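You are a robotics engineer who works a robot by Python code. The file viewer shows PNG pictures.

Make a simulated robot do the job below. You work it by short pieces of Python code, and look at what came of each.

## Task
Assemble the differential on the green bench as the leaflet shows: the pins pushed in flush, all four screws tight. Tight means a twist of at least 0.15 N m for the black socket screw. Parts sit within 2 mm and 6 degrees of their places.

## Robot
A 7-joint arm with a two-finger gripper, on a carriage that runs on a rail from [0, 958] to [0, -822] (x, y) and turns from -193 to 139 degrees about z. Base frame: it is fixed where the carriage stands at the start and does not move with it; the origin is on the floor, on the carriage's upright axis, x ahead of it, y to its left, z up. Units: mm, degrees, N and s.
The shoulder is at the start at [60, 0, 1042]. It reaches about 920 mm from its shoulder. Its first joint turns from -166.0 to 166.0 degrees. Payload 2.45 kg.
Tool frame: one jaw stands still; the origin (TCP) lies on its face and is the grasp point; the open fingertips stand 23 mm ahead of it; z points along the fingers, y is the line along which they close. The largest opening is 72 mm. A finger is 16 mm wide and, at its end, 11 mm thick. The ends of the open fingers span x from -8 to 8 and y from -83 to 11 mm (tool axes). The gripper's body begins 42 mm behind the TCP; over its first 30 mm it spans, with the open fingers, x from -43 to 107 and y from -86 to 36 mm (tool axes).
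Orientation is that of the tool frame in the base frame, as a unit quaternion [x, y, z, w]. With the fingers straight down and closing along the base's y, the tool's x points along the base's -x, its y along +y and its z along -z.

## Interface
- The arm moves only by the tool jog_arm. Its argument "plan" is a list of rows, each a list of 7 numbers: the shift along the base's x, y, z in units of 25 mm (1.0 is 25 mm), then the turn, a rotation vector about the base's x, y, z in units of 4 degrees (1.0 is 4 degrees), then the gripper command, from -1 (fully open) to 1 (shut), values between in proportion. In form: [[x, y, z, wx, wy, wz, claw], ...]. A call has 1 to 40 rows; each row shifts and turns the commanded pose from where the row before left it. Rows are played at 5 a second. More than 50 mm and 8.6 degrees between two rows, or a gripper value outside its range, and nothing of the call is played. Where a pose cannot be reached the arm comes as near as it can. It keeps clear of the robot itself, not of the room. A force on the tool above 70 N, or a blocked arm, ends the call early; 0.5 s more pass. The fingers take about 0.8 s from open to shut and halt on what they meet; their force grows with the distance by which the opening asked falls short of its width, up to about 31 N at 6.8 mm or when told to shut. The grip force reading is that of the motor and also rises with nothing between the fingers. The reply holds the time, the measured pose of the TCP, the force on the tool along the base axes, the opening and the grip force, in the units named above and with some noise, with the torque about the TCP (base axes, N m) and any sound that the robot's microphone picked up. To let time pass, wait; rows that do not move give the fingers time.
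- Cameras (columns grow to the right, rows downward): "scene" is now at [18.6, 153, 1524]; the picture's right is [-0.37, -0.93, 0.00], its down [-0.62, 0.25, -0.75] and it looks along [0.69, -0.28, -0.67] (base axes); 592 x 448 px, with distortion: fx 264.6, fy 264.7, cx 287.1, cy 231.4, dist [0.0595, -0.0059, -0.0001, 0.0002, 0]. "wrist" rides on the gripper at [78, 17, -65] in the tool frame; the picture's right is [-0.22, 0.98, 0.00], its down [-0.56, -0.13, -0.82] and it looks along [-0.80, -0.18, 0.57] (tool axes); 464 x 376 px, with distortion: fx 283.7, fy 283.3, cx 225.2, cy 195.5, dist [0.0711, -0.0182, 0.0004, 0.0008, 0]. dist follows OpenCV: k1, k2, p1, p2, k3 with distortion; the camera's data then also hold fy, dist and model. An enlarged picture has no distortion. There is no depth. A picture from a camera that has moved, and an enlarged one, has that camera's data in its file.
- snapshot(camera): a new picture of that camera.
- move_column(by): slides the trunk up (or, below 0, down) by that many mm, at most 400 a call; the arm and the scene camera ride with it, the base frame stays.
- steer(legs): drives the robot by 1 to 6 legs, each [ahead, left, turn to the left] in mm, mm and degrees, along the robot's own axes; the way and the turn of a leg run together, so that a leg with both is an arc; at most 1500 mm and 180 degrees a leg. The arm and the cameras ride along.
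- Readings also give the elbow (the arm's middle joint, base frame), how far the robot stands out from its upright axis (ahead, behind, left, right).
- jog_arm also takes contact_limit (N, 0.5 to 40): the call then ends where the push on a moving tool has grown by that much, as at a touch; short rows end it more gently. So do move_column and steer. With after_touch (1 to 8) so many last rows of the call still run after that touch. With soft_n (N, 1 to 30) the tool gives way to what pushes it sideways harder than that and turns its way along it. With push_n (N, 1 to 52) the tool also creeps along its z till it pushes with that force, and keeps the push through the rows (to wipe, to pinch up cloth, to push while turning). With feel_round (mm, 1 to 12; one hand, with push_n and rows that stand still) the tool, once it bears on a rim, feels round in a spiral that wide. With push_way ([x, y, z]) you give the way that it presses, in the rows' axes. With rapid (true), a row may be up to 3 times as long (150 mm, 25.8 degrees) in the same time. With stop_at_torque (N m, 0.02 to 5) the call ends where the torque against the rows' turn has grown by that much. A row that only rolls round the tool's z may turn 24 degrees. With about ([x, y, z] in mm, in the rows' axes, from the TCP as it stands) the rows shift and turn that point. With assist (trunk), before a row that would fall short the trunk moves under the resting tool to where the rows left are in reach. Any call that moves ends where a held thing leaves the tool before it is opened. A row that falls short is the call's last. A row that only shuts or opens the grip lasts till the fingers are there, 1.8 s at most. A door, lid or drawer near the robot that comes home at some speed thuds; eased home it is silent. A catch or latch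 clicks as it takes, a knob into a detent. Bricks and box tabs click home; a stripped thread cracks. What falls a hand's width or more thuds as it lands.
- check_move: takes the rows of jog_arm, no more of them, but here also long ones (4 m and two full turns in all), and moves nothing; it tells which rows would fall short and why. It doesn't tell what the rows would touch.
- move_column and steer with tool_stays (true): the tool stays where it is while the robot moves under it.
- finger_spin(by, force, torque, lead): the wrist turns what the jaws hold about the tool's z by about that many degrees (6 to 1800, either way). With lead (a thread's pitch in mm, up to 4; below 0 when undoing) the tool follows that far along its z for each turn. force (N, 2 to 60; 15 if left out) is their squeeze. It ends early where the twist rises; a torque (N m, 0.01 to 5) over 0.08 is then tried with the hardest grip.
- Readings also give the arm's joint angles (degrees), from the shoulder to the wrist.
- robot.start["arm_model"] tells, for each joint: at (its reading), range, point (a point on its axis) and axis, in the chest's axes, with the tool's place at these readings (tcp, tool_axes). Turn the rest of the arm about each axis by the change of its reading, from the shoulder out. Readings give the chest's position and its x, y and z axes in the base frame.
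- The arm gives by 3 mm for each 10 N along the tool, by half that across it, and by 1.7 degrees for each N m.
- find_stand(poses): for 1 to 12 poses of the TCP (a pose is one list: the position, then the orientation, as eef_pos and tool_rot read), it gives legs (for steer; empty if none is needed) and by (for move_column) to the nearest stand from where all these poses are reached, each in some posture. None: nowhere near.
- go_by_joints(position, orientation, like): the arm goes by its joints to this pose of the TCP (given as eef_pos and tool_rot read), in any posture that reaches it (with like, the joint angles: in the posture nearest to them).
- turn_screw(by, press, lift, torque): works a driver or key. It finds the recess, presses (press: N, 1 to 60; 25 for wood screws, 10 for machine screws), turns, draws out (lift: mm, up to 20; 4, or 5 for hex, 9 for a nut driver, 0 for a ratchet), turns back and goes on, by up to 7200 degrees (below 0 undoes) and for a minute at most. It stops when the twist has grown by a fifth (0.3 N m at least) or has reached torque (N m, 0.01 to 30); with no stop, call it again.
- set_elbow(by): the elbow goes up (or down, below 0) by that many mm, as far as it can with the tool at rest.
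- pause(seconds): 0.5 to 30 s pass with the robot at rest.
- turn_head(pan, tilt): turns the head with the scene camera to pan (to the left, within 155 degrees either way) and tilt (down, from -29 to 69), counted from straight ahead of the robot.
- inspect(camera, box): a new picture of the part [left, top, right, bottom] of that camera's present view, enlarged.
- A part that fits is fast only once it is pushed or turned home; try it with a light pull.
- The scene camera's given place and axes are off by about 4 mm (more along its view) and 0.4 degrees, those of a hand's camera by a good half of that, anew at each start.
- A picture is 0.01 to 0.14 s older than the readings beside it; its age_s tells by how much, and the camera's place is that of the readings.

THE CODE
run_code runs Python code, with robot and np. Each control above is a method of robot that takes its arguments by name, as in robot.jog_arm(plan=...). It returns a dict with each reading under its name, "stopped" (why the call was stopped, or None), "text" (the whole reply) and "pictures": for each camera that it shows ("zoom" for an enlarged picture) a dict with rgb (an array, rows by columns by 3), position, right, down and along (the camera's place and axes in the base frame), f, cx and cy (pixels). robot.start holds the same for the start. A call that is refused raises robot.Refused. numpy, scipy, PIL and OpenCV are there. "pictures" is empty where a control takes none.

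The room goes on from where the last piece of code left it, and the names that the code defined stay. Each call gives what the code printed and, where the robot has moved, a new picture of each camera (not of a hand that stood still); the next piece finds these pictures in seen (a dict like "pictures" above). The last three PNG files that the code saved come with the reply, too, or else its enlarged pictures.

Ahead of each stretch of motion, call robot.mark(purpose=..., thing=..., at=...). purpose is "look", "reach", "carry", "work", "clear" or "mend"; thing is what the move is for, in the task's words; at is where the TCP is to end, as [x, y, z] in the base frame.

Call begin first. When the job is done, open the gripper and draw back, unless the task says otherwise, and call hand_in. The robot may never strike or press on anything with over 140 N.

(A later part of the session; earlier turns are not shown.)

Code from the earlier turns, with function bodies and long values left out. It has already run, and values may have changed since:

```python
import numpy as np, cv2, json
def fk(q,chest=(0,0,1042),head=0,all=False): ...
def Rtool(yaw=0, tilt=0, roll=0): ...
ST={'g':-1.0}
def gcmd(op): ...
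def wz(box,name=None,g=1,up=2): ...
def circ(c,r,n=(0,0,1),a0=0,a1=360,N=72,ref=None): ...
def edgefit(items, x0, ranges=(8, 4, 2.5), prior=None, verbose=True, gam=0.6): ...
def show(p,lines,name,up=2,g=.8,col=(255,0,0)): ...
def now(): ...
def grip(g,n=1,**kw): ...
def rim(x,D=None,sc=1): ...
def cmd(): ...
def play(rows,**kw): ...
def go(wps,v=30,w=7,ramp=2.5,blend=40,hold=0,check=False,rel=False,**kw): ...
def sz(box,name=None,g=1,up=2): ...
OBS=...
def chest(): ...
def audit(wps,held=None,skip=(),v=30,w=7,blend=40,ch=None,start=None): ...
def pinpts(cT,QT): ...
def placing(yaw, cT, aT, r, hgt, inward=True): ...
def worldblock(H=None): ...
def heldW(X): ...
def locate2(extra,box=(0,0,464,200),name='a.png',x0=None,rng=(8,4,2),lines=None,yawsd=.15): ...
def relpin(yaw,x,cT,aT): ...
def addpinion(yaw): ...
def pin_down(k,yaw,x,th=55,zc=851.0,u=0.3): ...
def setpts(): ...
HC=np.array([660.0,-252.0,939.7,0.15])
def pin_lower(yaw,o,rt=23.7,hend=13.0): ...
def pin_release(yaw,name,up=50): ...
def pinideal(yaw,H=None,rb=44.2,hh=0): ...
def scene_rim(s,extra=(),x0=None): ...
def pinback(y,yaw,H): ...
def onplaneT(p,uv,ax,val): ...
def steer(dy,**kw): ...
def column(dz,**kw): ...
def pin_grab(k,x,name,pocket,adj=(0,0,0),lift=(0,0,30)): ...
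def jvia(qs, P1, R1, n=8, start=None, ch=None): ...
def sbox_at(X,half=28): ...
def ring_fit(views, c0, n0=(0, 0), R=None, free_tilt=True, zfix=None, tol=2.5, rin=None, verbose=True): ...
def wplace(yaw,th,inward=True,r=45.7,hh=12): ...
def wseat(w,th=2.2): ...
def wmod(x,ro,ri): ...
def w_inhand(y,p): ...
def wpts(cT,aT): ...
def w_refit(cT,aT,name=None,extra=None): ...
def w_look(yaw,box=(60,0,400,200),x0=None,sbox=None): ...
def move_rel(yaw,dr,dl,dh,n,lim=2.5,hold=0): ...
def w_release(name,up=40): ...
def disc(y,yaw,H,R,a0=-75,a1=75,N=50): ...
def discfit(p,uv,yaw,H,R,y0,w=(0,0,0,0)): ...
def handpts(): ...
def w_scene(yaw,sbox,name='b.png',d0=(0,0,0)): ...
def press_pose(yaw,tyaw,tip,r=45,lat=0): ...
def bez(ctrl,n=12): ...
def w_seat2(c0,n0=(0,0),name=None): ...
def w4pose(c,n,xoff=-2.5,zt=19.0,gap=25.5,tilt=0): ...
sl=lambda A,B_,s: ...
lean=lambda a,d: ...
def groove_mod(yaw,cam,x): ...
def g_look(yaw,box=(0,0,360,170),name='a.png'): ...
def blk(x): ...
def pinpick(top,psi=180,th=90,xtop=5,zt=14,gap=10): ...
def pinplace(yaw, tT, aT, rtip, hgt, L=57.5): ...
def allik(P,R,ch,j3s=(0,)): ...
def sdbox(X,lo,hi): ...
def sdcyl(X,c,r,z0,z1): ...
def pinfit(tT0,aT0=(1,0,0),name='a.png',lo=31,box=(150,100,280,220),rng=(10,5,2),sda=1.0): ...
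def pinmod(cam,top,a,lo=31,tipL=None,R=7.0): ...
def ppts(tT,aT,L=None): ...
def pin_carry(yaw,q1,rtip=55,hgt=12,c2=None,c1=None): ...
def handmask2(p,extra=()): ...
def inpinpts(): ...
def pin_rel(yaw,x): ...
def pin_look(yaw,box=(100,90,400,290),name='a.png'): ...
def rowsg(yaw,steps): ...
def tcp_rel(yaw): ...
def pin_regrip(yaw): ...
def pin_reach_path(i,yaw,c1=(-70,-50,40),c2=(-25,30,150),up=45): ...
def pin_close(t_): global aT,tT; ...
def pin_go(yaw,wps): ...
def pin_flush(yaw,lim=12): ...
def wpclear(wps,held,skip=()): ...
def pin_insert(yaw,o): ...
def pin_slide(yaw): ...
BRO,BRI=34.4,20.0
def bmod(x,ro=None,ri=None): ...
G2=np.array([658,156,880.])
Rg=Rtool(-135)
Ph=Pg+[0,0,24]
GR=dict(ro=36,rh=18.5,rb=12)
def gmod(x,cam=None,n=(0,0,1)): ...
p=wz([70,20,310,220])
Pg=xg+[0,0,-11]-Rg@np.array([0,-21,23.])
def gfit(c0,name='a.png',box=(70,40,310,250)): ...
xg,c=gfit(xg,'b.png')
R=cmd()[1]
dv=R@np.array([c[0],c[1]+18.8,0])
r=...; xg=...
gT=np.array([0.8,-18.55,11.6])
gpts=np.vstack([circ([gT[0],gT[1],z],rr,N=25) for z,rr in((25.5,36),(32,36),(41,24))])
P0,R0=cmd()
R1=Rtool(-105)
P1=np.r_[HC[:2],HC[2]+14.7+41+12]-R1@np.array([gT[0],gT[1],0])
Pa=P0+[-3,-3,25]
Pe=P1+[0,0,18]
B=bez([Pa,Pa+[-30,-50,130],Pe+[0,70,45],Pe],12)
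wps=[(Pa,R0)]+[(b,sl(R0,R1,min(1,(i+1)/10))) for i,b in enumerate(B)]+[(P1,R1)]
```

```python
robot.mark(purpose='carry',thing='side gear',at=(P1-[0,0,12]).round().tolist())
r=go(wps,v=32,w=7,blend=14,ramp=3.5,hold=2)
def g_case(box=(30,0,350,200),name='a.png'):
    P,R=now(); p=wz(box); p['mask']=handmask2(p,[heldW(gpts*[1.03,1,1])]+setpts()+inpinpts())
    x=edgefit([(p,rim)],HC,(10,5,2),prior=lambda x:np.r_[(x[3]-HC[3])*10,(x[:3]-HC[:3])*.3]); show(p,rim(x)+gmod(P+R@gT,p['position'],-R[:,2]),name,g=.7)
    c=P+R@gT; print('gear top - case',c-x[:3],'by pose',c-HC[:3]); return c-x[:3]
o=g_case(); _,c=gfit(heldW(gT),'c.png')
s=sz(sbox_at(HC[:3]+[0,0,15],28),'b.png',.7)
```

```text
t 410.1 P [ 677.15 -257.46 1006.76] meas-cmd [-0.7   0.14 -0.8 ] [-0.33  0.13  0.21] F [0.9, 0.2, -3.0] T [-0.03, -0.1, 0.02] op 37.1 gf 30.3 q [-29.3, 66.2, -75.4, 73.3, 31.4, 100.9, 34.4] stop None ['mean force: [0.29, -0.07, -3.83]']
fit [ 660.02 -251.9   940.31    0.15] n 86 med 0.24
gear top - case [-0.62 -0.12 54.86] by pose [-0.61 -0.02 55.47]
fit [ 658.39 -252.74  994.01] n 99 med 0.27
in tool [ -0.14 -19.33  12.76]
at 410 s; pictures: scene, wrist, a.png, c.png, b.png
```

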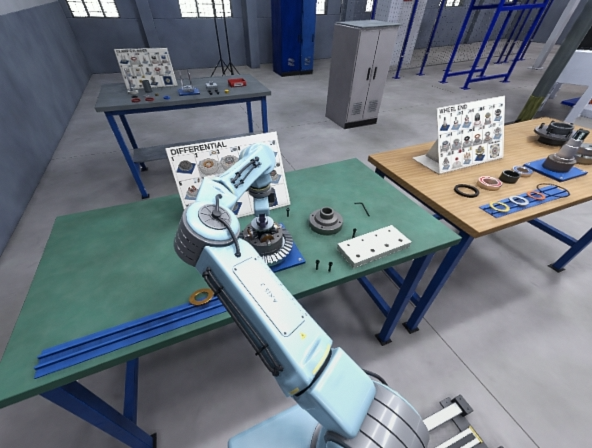

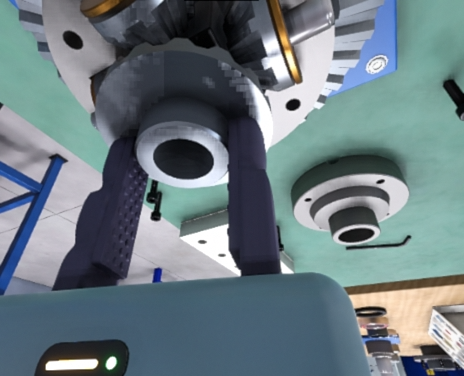

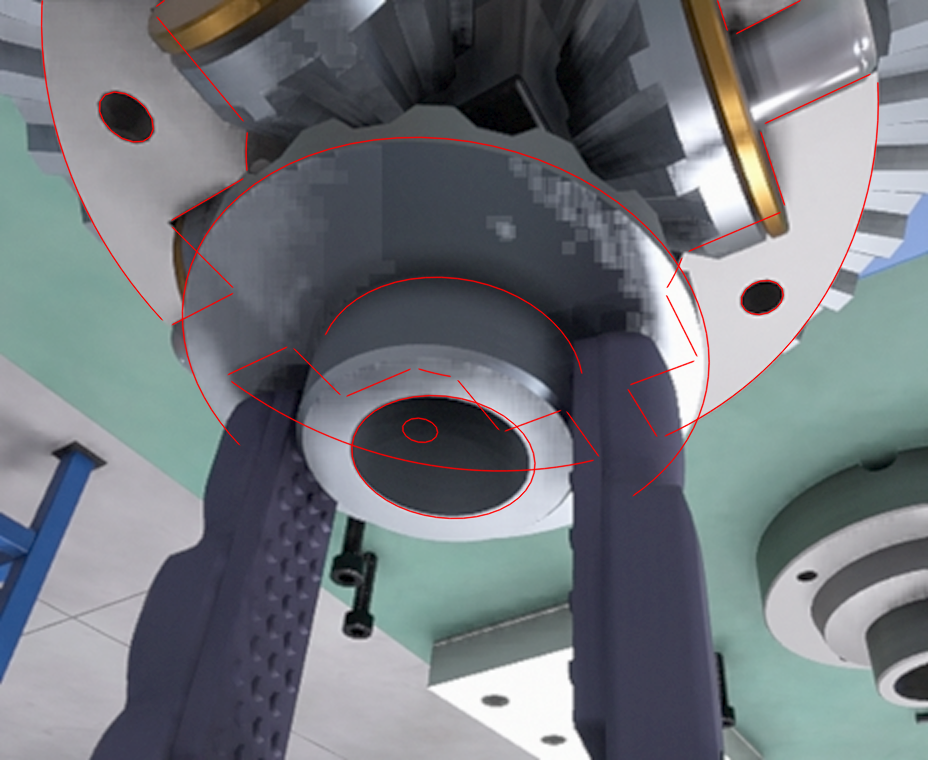

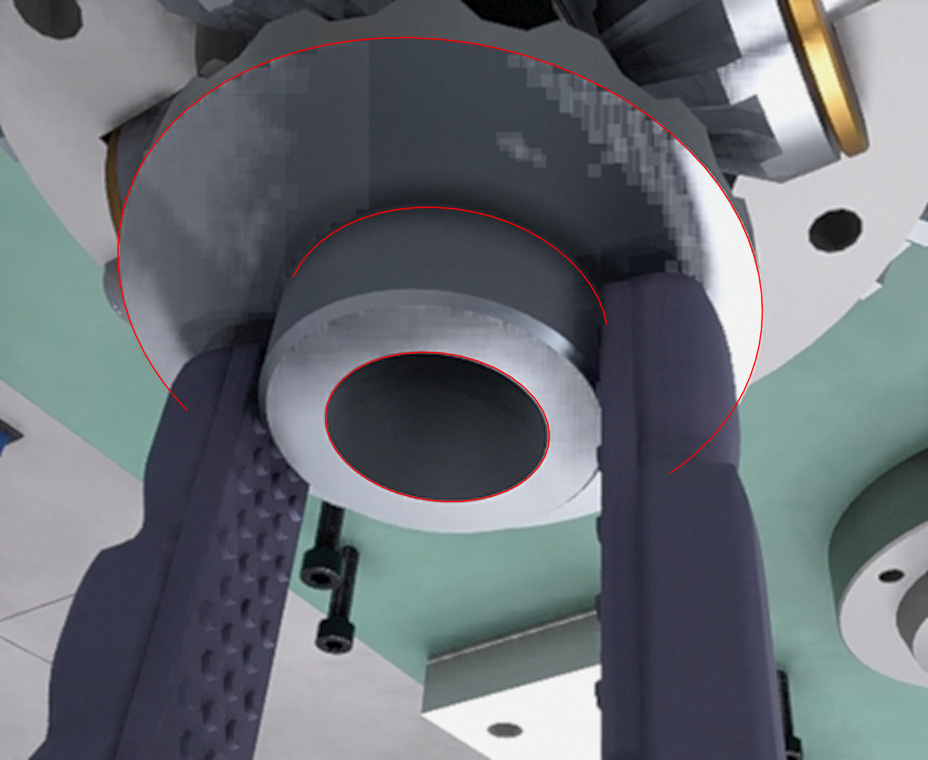

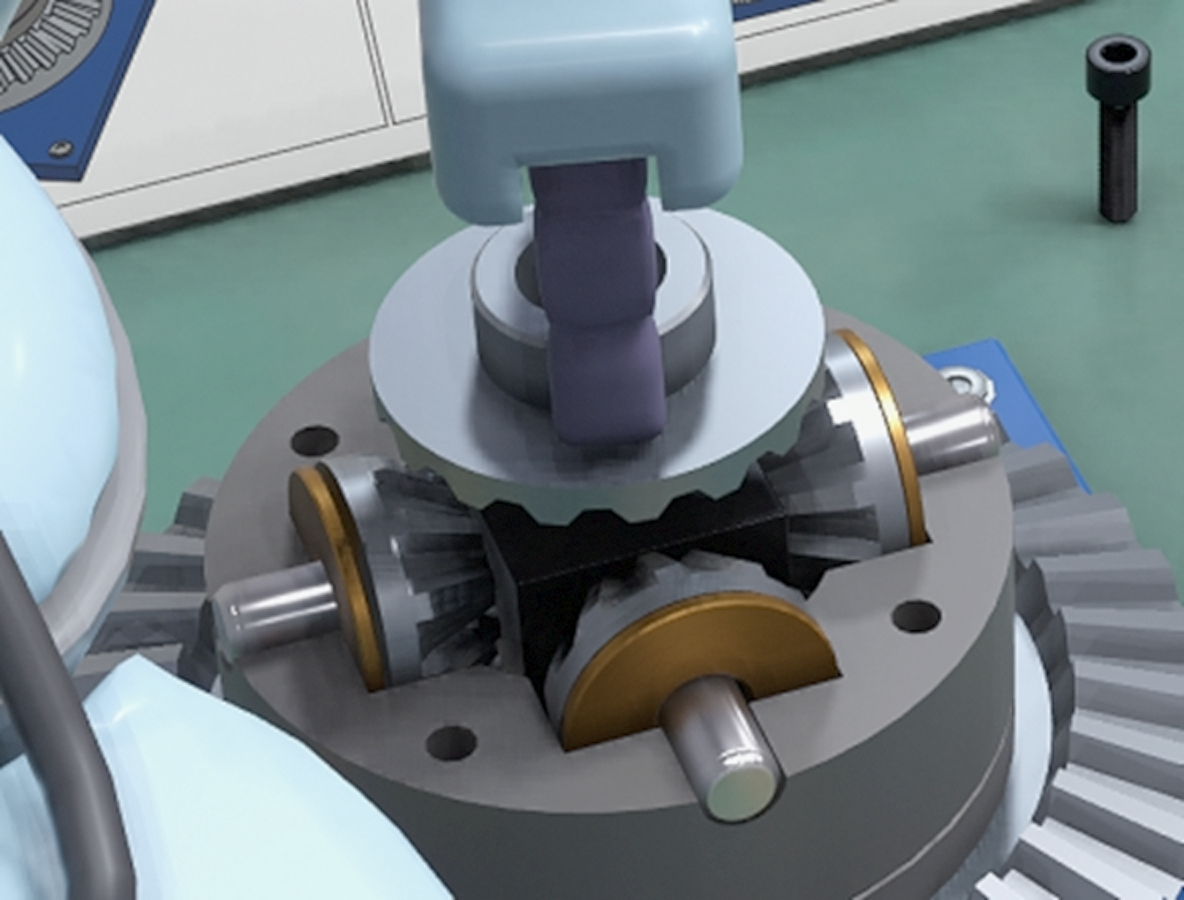

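```python
def scene_off(s,extra):
    xr=scene_rim(s,extra); vv=xr[:3]-s['position']; return xr, xr[:3]+vv*(HC[2]-xr[2])/vv[2]-HC[:3]
def armpts():
    q=ST['r']['joint angles']; pts=fk(q,chest(),all=True)[2]; e=np.array(ST['r']['elbow']); sph=np.vstack([circ([0,0,0],1,n,N=13) for n in([1,0,0],[0,1,0],[0,0,1])])
    return [np.vstack([e+sph*85,np.array(pts[1])+sph*75])]
xr,off=scene_off(s,handpts()+[heldW(gpts*[1.03,1,1])])
c=heldW(gT)+off-[0,0,14]; v=s['position']-c; v[2]=0
m=lambda x:[circ([x[0],x[1],c[2]],x[2],a0=a0,a1=a1,N=40,ref=v) for a0,a1 in((-125,-12),(12,125))]
x=edgefit([(s,m)],[c[0],c[1],36],(8,4,2)); show(s,rim(xr)+m(x),'b.png',g=.7); print('gear - case (scene)',x[:2]-off[:2]-HC[:2],off)
```

```text
fit [ 655.43 -251.71  944.35    0.04] n 217 med 0.25
fit [ 659.23 -253.21   35.88] n 80 med 0.23
gear - case (scene) [-1.21 -0.18] [ 0.44 -1.02  0.  ]
at 410 s; pictures: b.png
```

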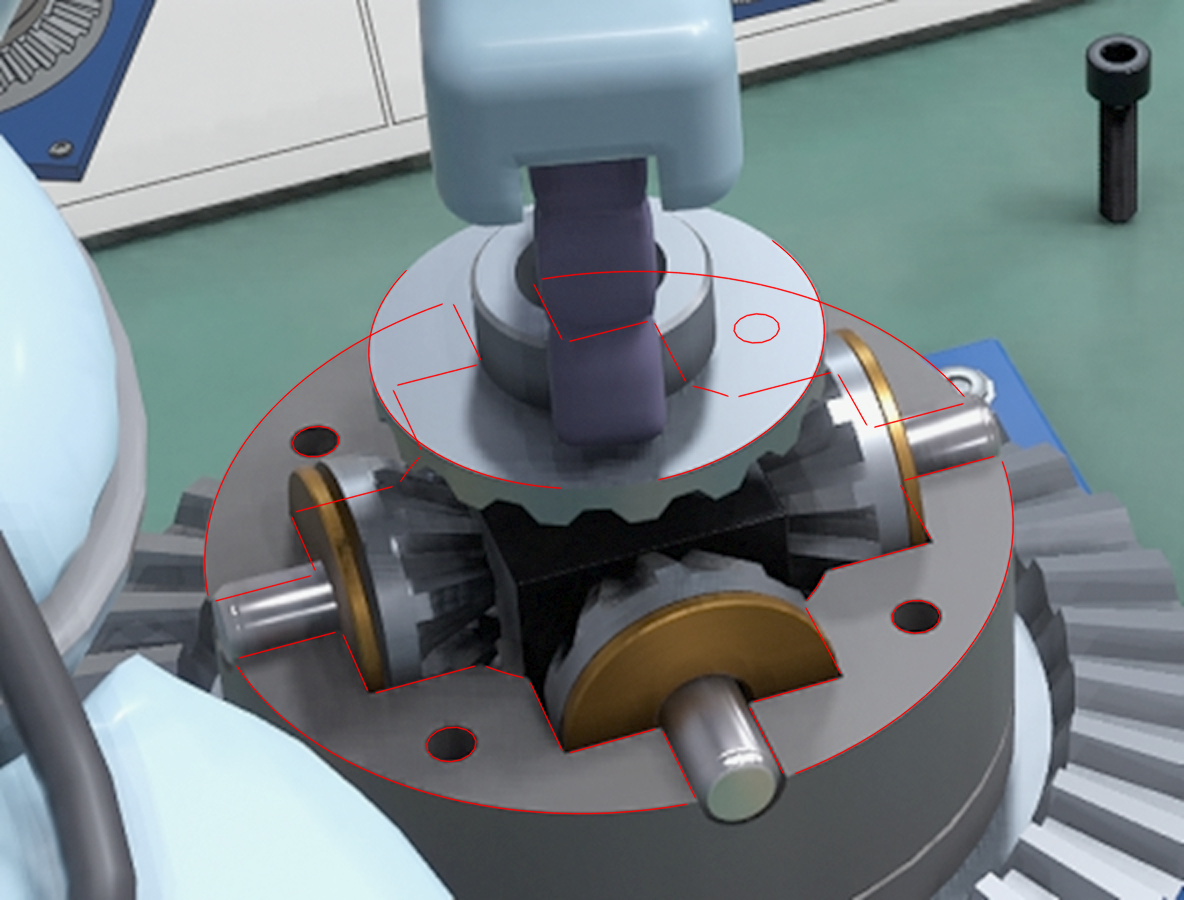

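```python
r=play(move_rel(0,1.0,0.2,-8,4)+move_rel(0,0,0,-6,8),contact_limit=3)
o=g_case(); print('bottom h',now()[0][2]-41-HC[2])
s=sz(sbox_at(HC[:3]+[0,0,15],28))
def g_scene(s,ztop=None):
    xr,off=scene_off(s,handpts()+[np.vstack([circ(HC[:3]+[0,0,z],37) for z in(18,46)])])
    c=(heldW(gT) if ztop is None else np.r_[HC[:2],ztop])+off-[0,0,14]; v=s['position']-c; v[2]=0
    m=lambda x:[circ([x[0],x[1],c[2]],x[2],a0=a0,a1=a1,N=40,ref=v) for a0,a1 in((-125,-12),(12,125))]
    x=edgefit([(s,m)],[c[0],c[1],36],(8,4,2)); show(s,rim(xr)+m(x),'b.png',g=.7); print('gear - case (scene)',x[:2]-off[:2]-HC[:2],off)
g_scene(s)
```

```text
t 412.8 P [ 678.97 -257.9   995.57] meas-cmd [ 0.37 -0.55  2.29] [-0.3   0.06  0.15] F [0.2, -0.2, -2.4] T [0.01, -0.08, 0.0] op 37.1 gf 30.7 q [-29.5, 67.8, -76.3, 73.8, 33.2, 101.0, 33.6] stop stopped in row 11: the force on the tool changed by as much as was asked; the commanded pose now lies on the row's line, as far along as the tool got []
fit [ 661.26 -252.61  940.06    0.07] n 114 med 0.23
gear top - case [-0.03  0.16 43.9 ] by pose [ 1.23 -0.45 44.26]
bottom h 14.865654729878884
fit [ 655.45 -251.72  944.38    0.05] n 213 med 0.26
fit [ 660.28 -252.88   35.9 ] n 80 med 0.01
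gear - case (scene) [-0.21  0.16] [ 0.49 -1.05  0.  ]
at 413 s; pictures: scene, wrist, a.png, b.png
```

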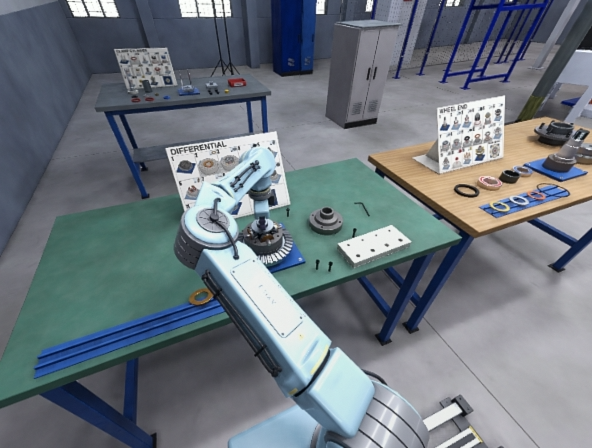

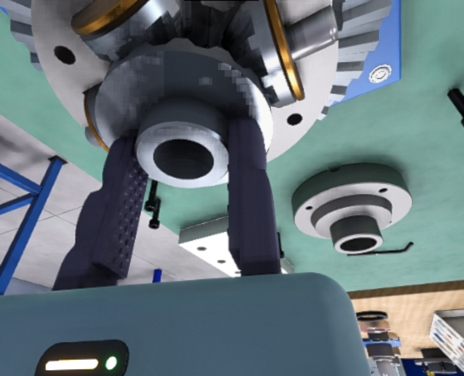

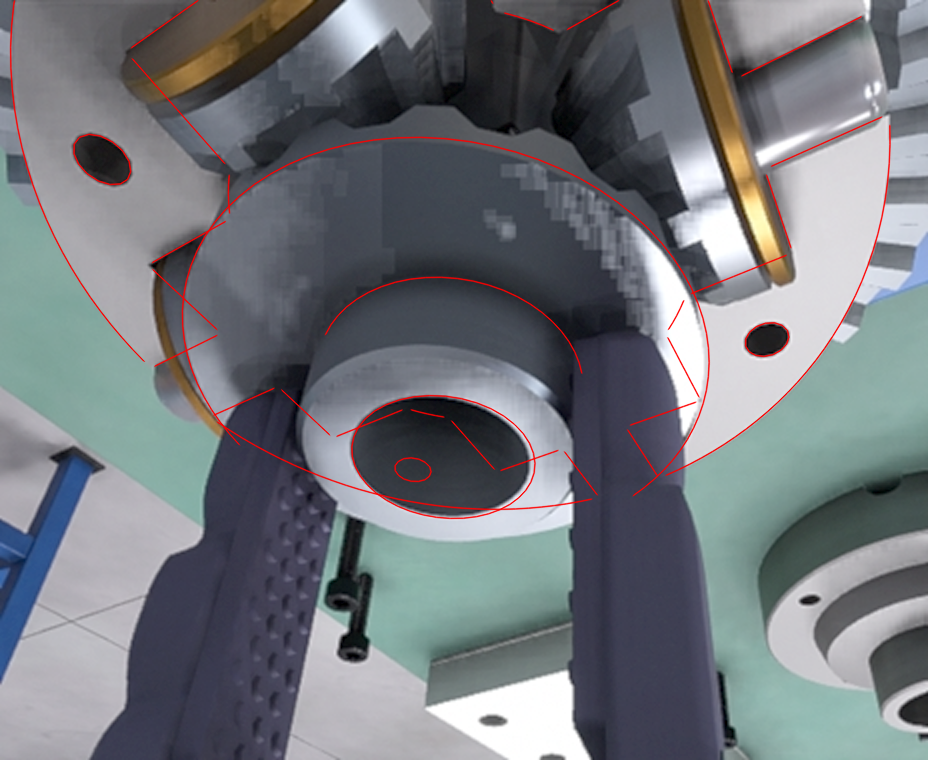

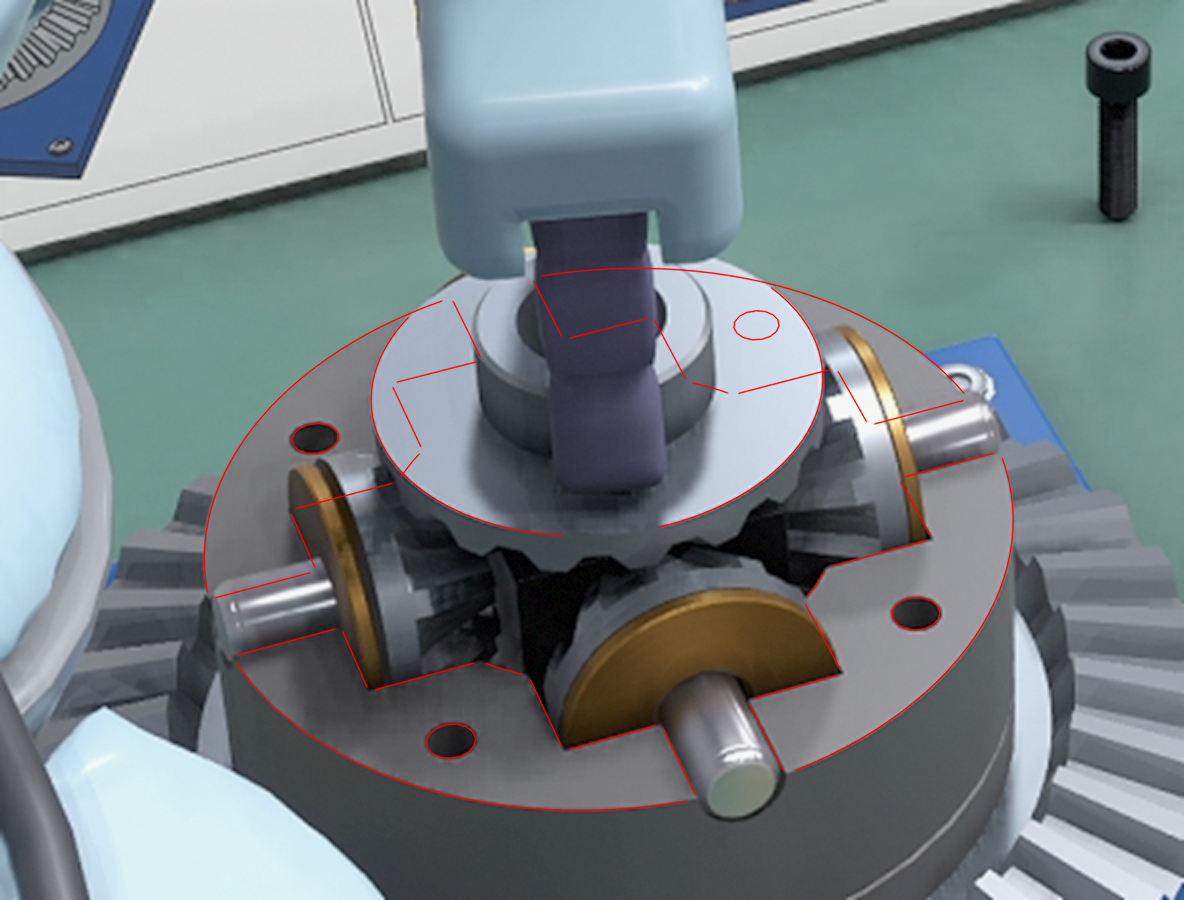

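```python
OBS['gear']=lambda X:np.minimum(sdcyl(X,HC,36,955,970.3),sdcyl(X,HC,19,955,984.3))
cB=np.array([542.3,-18.3,861.0]); nB=np.array([np.tan(np.radians(14.3)),np.tan(np.radians(-.7)),1]); nB/=np.linalg.norm(nB)
def bpose(c,n,depth=3.9,gap=35.9):
    R=Rtool(np.degrees(np.arctan2(n[1],n[0])),np.degrees(np.arccos(n[2]))); return c-R@np.array([0,-gap,23-depth]),R
Pp,Rp=bpose(cB,nB); Ph=Pp+nB*16
robot.mark(purpose='clear',thing='side gear',at=(cmd()[0]+[0,0,30]).round().tolist())
r=grip(gcmd(45)); P0,R0=cmd(); Pa=P0+2.5*R0[:,1]+[0,0,30]
B=bez([Pa,Pa+[-40,90,40],Ph+nB*110,Ph],14)
wps=[(P0+2*R0[:,1]+[0,0,4],R0),(Pa,R0)]+[(b,sl(R0,Rp,min(1,(i+1)/12)),-1) for i,b in enumerate(B)]
qe=audit(wps,v=30,w=8,blend=10); print(wpclear(wps,None))
```

```text
t 413.3 P [ 679.03 -257.91  995.68] meas-cmd [ 0.07 -0.    0.15] [-0.   -0.01  0.  ] F [0.3, -0.2, 1.3] T [0.01, 0.01, -0.03] op 44.9 gf 0.0 q [-29.5, 67.8, -76.3, 73.7, 33.2, 101.0, 33.7] stop None ['mean force: [0.13, -0.28, -0.66]']
18 rows; maxstep [3. 3. 0. 1. 3. 2. 7.] ikerr 0.0 minJ6 102.0 end [-61.  77. -76.  85.  35. 111. -54.] 
 {'finger': ('gear', 2.5, 0), 'body': ('gear', 58.7, 0), 'wrist': ('gear', 96.9, 0), 'arm': ('gear', 136.5, 0)}
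every row is in reach
[-7.8, 18.2, 25.1, 31.0, 46.9, 61.9, 77.9, 91.6, 105.0, 112.0, 99.8, 82.4, 64.8, 45.6, 24.9, 2.7]
at 413 s; pictures: scene, wrist
```

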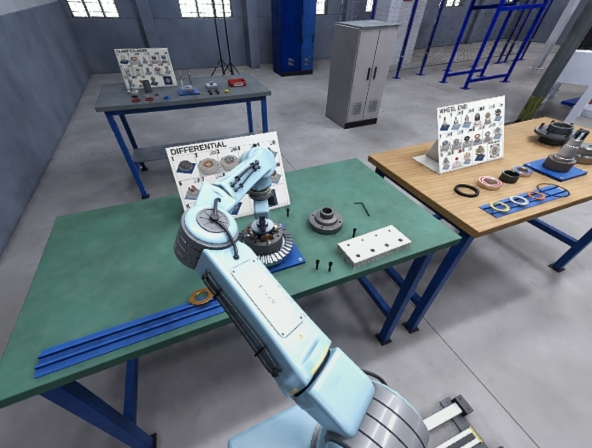

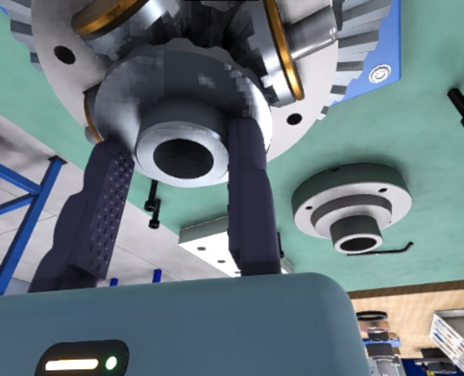

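```python
robot.mark(purpose='reach',thing='large washer',at=Pp.round().tolist())
r=go(wps,v=30,w=8,blend=10,ramp=3.5,hold=1); print(r['elbow'])
def bfit(c0,n0,name='a.png',box=(0,0,280,230),free=False,rng=(14,7,3,1.5)):
    p=wz(box); p['mask']=handmask2(p)
    if free:
        y=edgefit([(p,lambda x:bmod(x,None,x[5]))],np.r_[c0[:3],n0,BRI],rng); L=bmod(y,None,y[5])
    else:
        y=edgefit([(p,bmod)],np.r_[c0[:3],n0],rng); L=bmod(y)
    show(p,L,name,g=.7); c,a=w_inhand(y,p); print('in tool',c,a); return y,c,a
y,c_,a_=bfit(cB,[14.3,-.7],free=True)
s=sz(sbox_at(HC[:3]+[0,0,15],28)); g_scene(s,984.0)
```

```text
t 417.4 P [551.38  17.81 896.59] meas-cmd [-1.64  0.84  1.97] [-0.18 -0.01 -0.15] F [0.3, 0.0, 0.3] T [0.03, -0.01, 0.01] op 72.1 gf 0.1 q [-49.3, 58.8, -43.9, 85.4, 21.3, 82.1, -27.8] stop None []
[312.7, 29.3, 1237.2]
fit [542.63 -16.82 860.38  14.11  -0.64  20.06] n 106 med 0.24
in tool [ -2.19 -34.92  36.92] [ 0. -0. -1.]
fit [ 655.24 -251.72  944.61    0.04] n 215 med 0.25
fit [ 660.02 -252.92   35.88] n 80 med 0.24
gear - case (scene) [-0.52  0.19] [ 0.54 -1.11  0.  ]
at 417 s; pictures: scene, wrist, a.png, b.png
```

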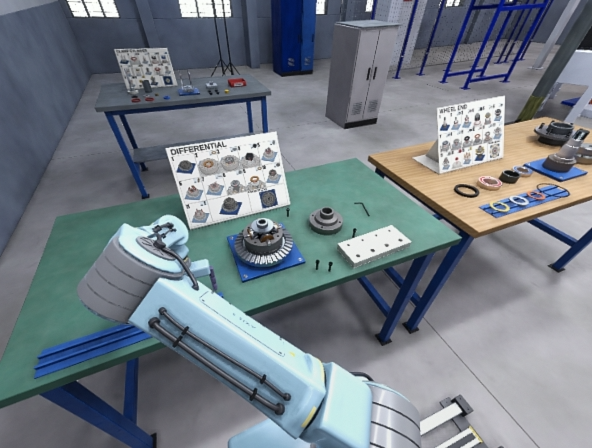

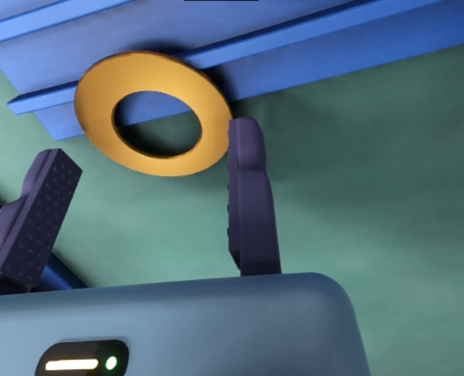

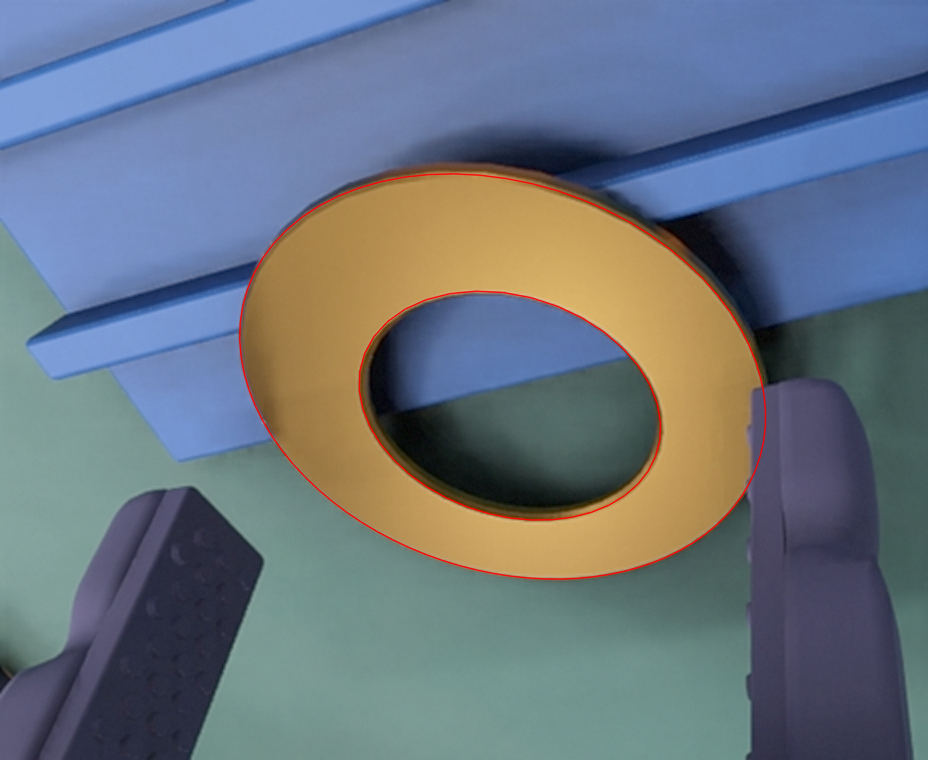

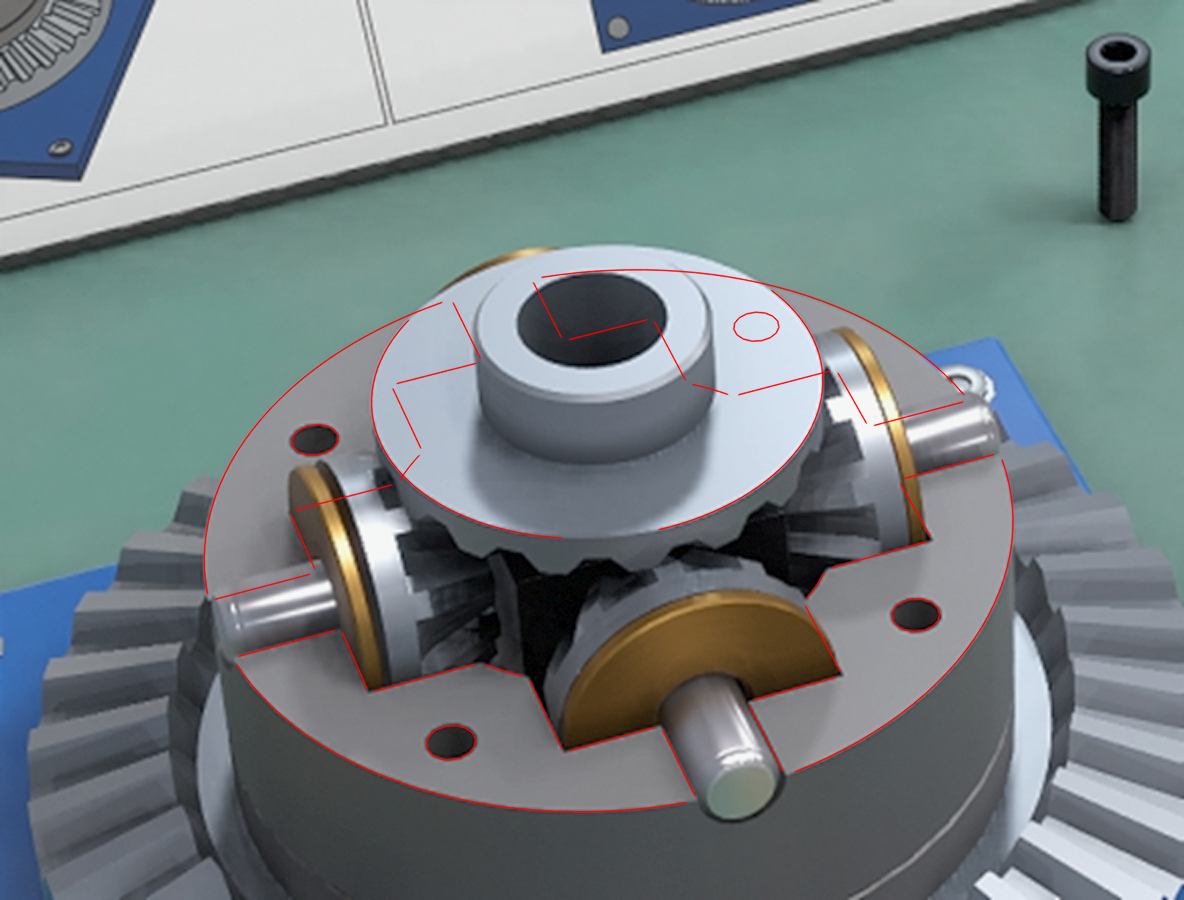

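```python
def toolmove(v,n,g=None):
    R=cmd()[1]; d=R@np.array(v,float); g=ST['g'] if g is None else g; return [[float(a) for a in d/25/n]+[0,0,0,g]]*n
r=play(toolmove([c_[0]+.3,c_[1]+36.5,c_[2]-25.2],5)+toolmove([0,0,0],1),contact_limit=2.5)
y,c_,a_=bfit(y[:3],y[3:5],box=(20,50,280,240))
```

```text
t 418.8 P [549.99  19.72 884.13] meas-cmd [-1.83  1.04  0.8 ] [-0.18 -0.05 -0.09] F [0.0, 0.1, 0.3] T [0.03, 0.0, 0.01] op 72.1 gf 0.1 q [-49.3, 59.8, -43.4, 85.6, 22.5, 80.7, -27.5] stop None []
fit [542.56 -17.39 859.89  14.19  -0.68] n 108 med 0.37
in tool [ -0.6  -37.35  25.  ] [ 0. -0. -1.]
at 419 s; pictures: scene, wrist, a.png
```

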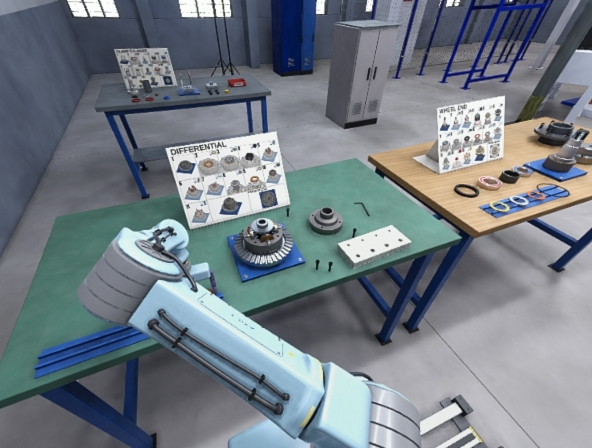

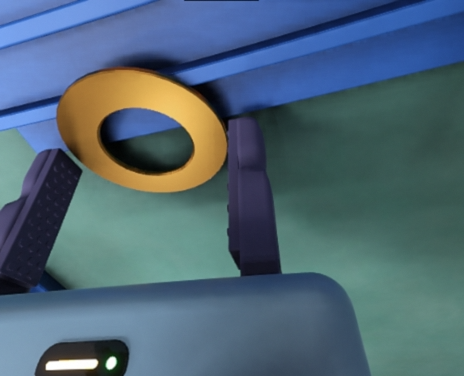

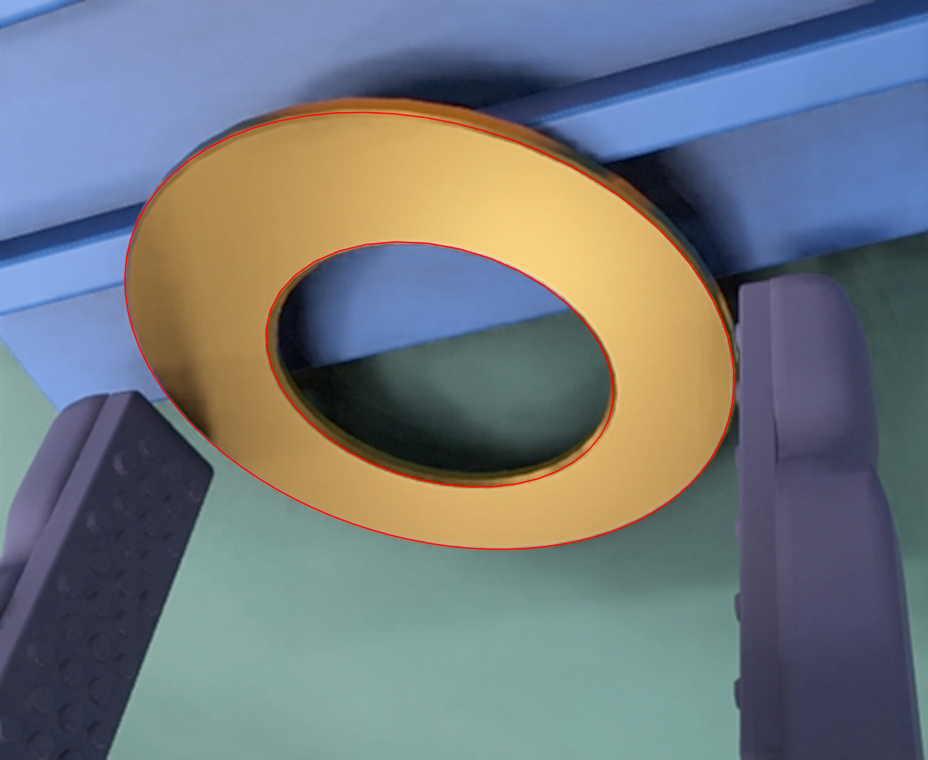

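```python
r=play(toolmove([0,-1.4,0.5],2)+toolmove([0,0,5.5],6),contact_limit=2)
y,c_,a_=bfit(y[:3],y[3:5],box=(20,50,280,240))
```

```text
t 420.7 P [548.02  18.68 877.  ] meas-cmd [-2.02  1.21 -0.99] [-0.13 -0.01 -0.12] F [-0.7, -0.3, -0.5] T [-0.01, 0.01, -0.04] op 72.1 gf 0.1 q [-49.8, 60.6, -44.0, 86.2, 23.9, 80.3, -28.3] stop None []
fit [542.79 -17.53 860.43  14.36  -0.59] n 100 med 0.33
in tool [ -0.83 -36.37  17.01] [-0. -0. -1.]
at 421 s; pictures: scene, wrist, a.png
```

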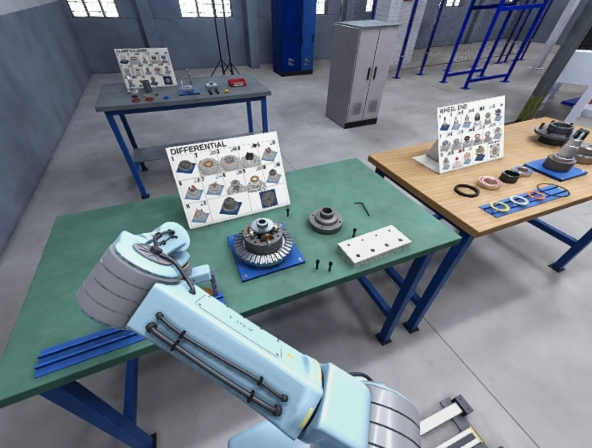

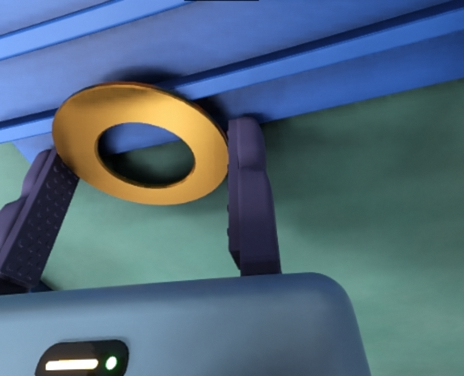

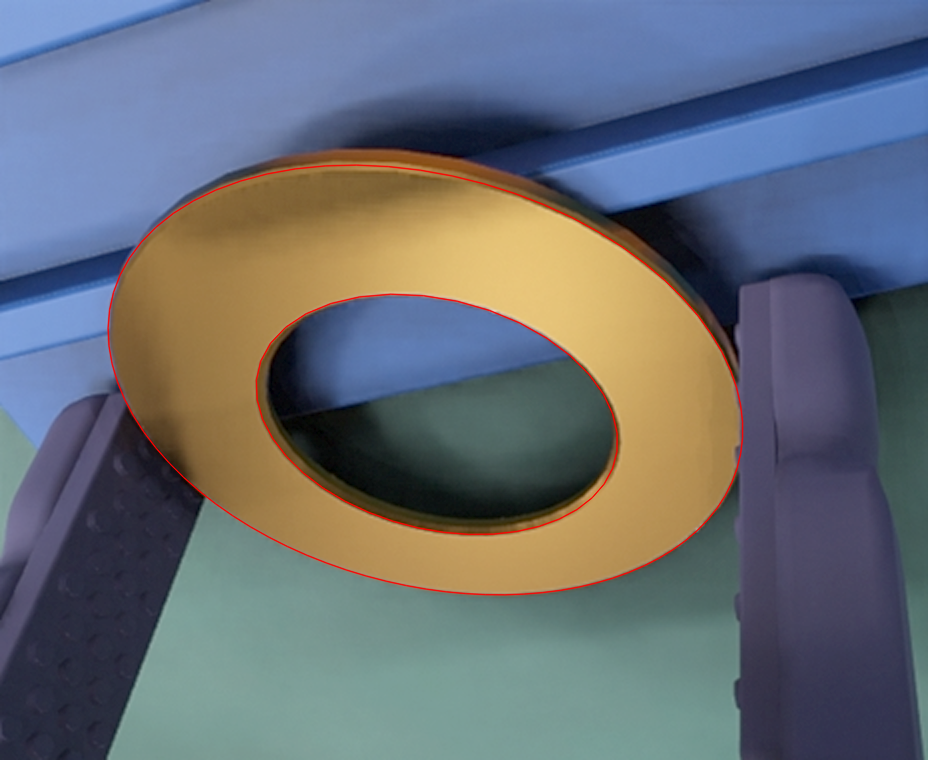

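```python
r=play(toolmove([0,-.5,-2.2],2)+[[0,0,0,0,0,0,gcmd(o)] for o in (68,66.5,66,66)])
y,bT,baT=bfit(y[:3],y[3:5],box=(20,50,280,240))
```

```text
t 422.4 P [549.35  17.07 879.31] meas-cmd [-0.63 -0.37 -0.58] [-0.18 -0.05 -0.09] F [-0.4, -0.2, 0.4] T [-0.02, -0.04, 0.02] op 68.9 gf 15.2 q [-49.6, 60.4, -44.0, 86.1, 23.6, 80.4, -28.4] stop None ['mean force: [0.26, 0.06, -0.04]']
fit [543.1  -17.53 861.21  14.26  -0.62] n 98 med 0.41
in tool [ -0.14 -34.79  18.8 ] [-0. -0. -1.]
at 422 s; pictures: scene, wrist, a.png
```

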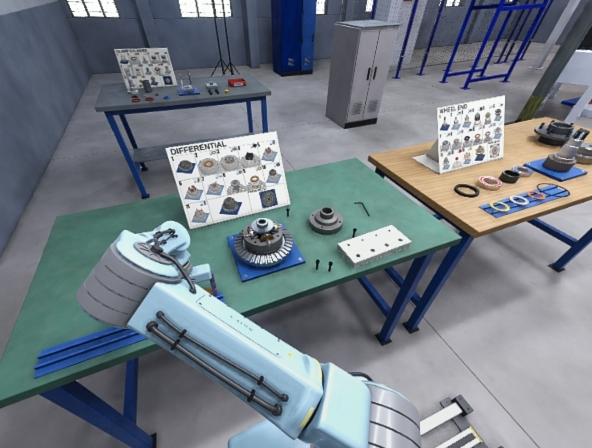

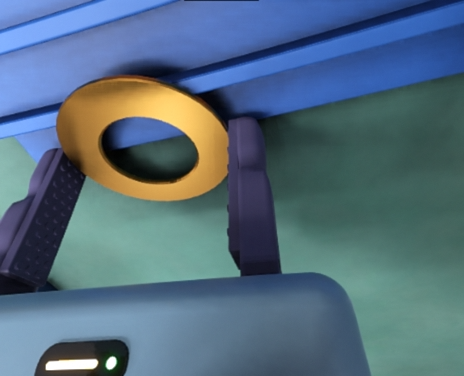

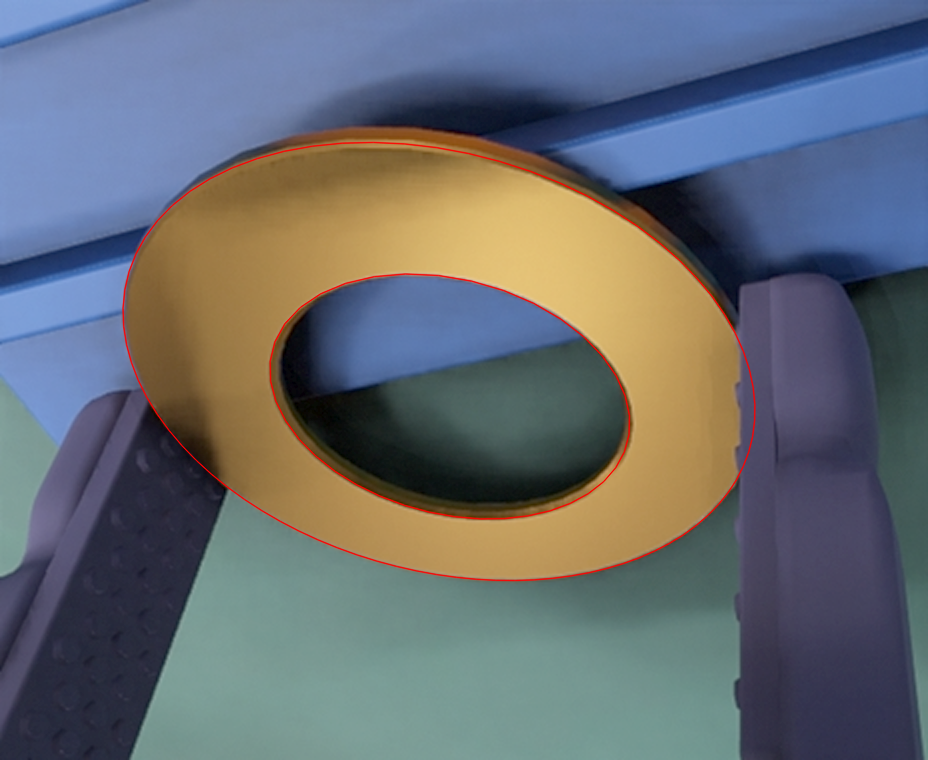

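```python
OBS.pop('bigwasher'); GC=np.array([659.7,-251.8,984.0])
bpts=np.vstack([circ([bT[0],bT[1],z],rr,N=25) for z in (18.8,21.2) for rr in(35,27)])
P0,R0=cmd(); R1=Rtool(0); P1=GC+[0,0,7.4]-R1@bT
Pa=P0+nB*22; Pe=P1+[0,0,14]; B=bez([Pa,Pa+[25,-10,130],Pe+[-15,50,50],Pe],12)
wps=[(Pa,R0)]+[(b,sl(R0,R1,min(1,(i+1)/8))) for i,b in enumerate(B)]+[(P1,R1)]
qe=audit(wps,held=bpts,skip=('rack','bench'),v=28,w=6,blend=12)
robot.mark(purpose='carry',thing='large washer',at=(P1-[0,0,17]).round().tolist())
r=go(wps,v=28,w=6,blend=12,ramp=3.5,hold=2)
def b_case(box=(0,0,330,230),name='a.png'):
    P,R=now(); p=wz(box); p['mask']=handmask2(p,[heldW(bpts*[1.03,1,1]),np.vstack([circ(HC[:3]+[0,0,z],37) for z in(18,31)])]+setpts()+inpinpts())
    x=edgefit([(p,rim)],HC,(10,5,2),prior=lambda x:np.r_[(x[3]-HC[3])*10,(x[:3]-HC[:3])*.3]); show(p,rim(x)+gmod(x[:3]+GC-HC[:3],p['position']),name,g=.7)
    c=P+R@bT; print('washer top - case',c-x[:3],'by pose',c-HC[:3]); return c-x[:3]
y,bT,baT=bfit(heldW(bT),[0,0],box=(20,50,280,240),name='c.png'); o=b_case()
s=sz(sbox_at(HC[:3]+[0,0,25],26),'b.png',.7)
```

```text
16 rows; maxstep [3. 3. 0. 1. 3. 1. 3.] ikerr 0.0 minJ6 78.0 end [-25.  49. -44.  78.  13.  78. -45.] 
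 {'finger': ('gear', 12.4, 15), 'body': ('gear', 67.9, 15), 'wrist': ('gear', 106.7, 15), 'arm': ('gear', 146.1, 15), 'held': ('gear', 9.0, 15)}
every row is in reach
t 426.3 P [ 660.44 -216.42 1011.41] meas-cmd [1.1  0.74 1.51] [ 0.1   0.02 -0.05] F [0.4, -0.7, -0.3] T [0.0, 0.01, 0.02] op 68.9 gf 14.6 q [-26.4, 50.6, -47.6, 78.1, 15.3, 80.1, -47.5] stop None ['mean force: [0.55, -0.34, -0.69]']
fit [ 660.61 -251.34  992.44   -0.34   -0.46] n 98 med 0.39
in tool [ -0.2  -34.96  18.91] [ 0.01 -0.01 -1.  ]
fit [ 660.34 -251.31  939.77    0.14] n 79 med 0.22
washer top - case [ 0.27 -0.03 52.68] by pose [ 0.61  0.66 52.74]
at 426 s; pictures: scene, wrist, c.png, a.png, b.png
```

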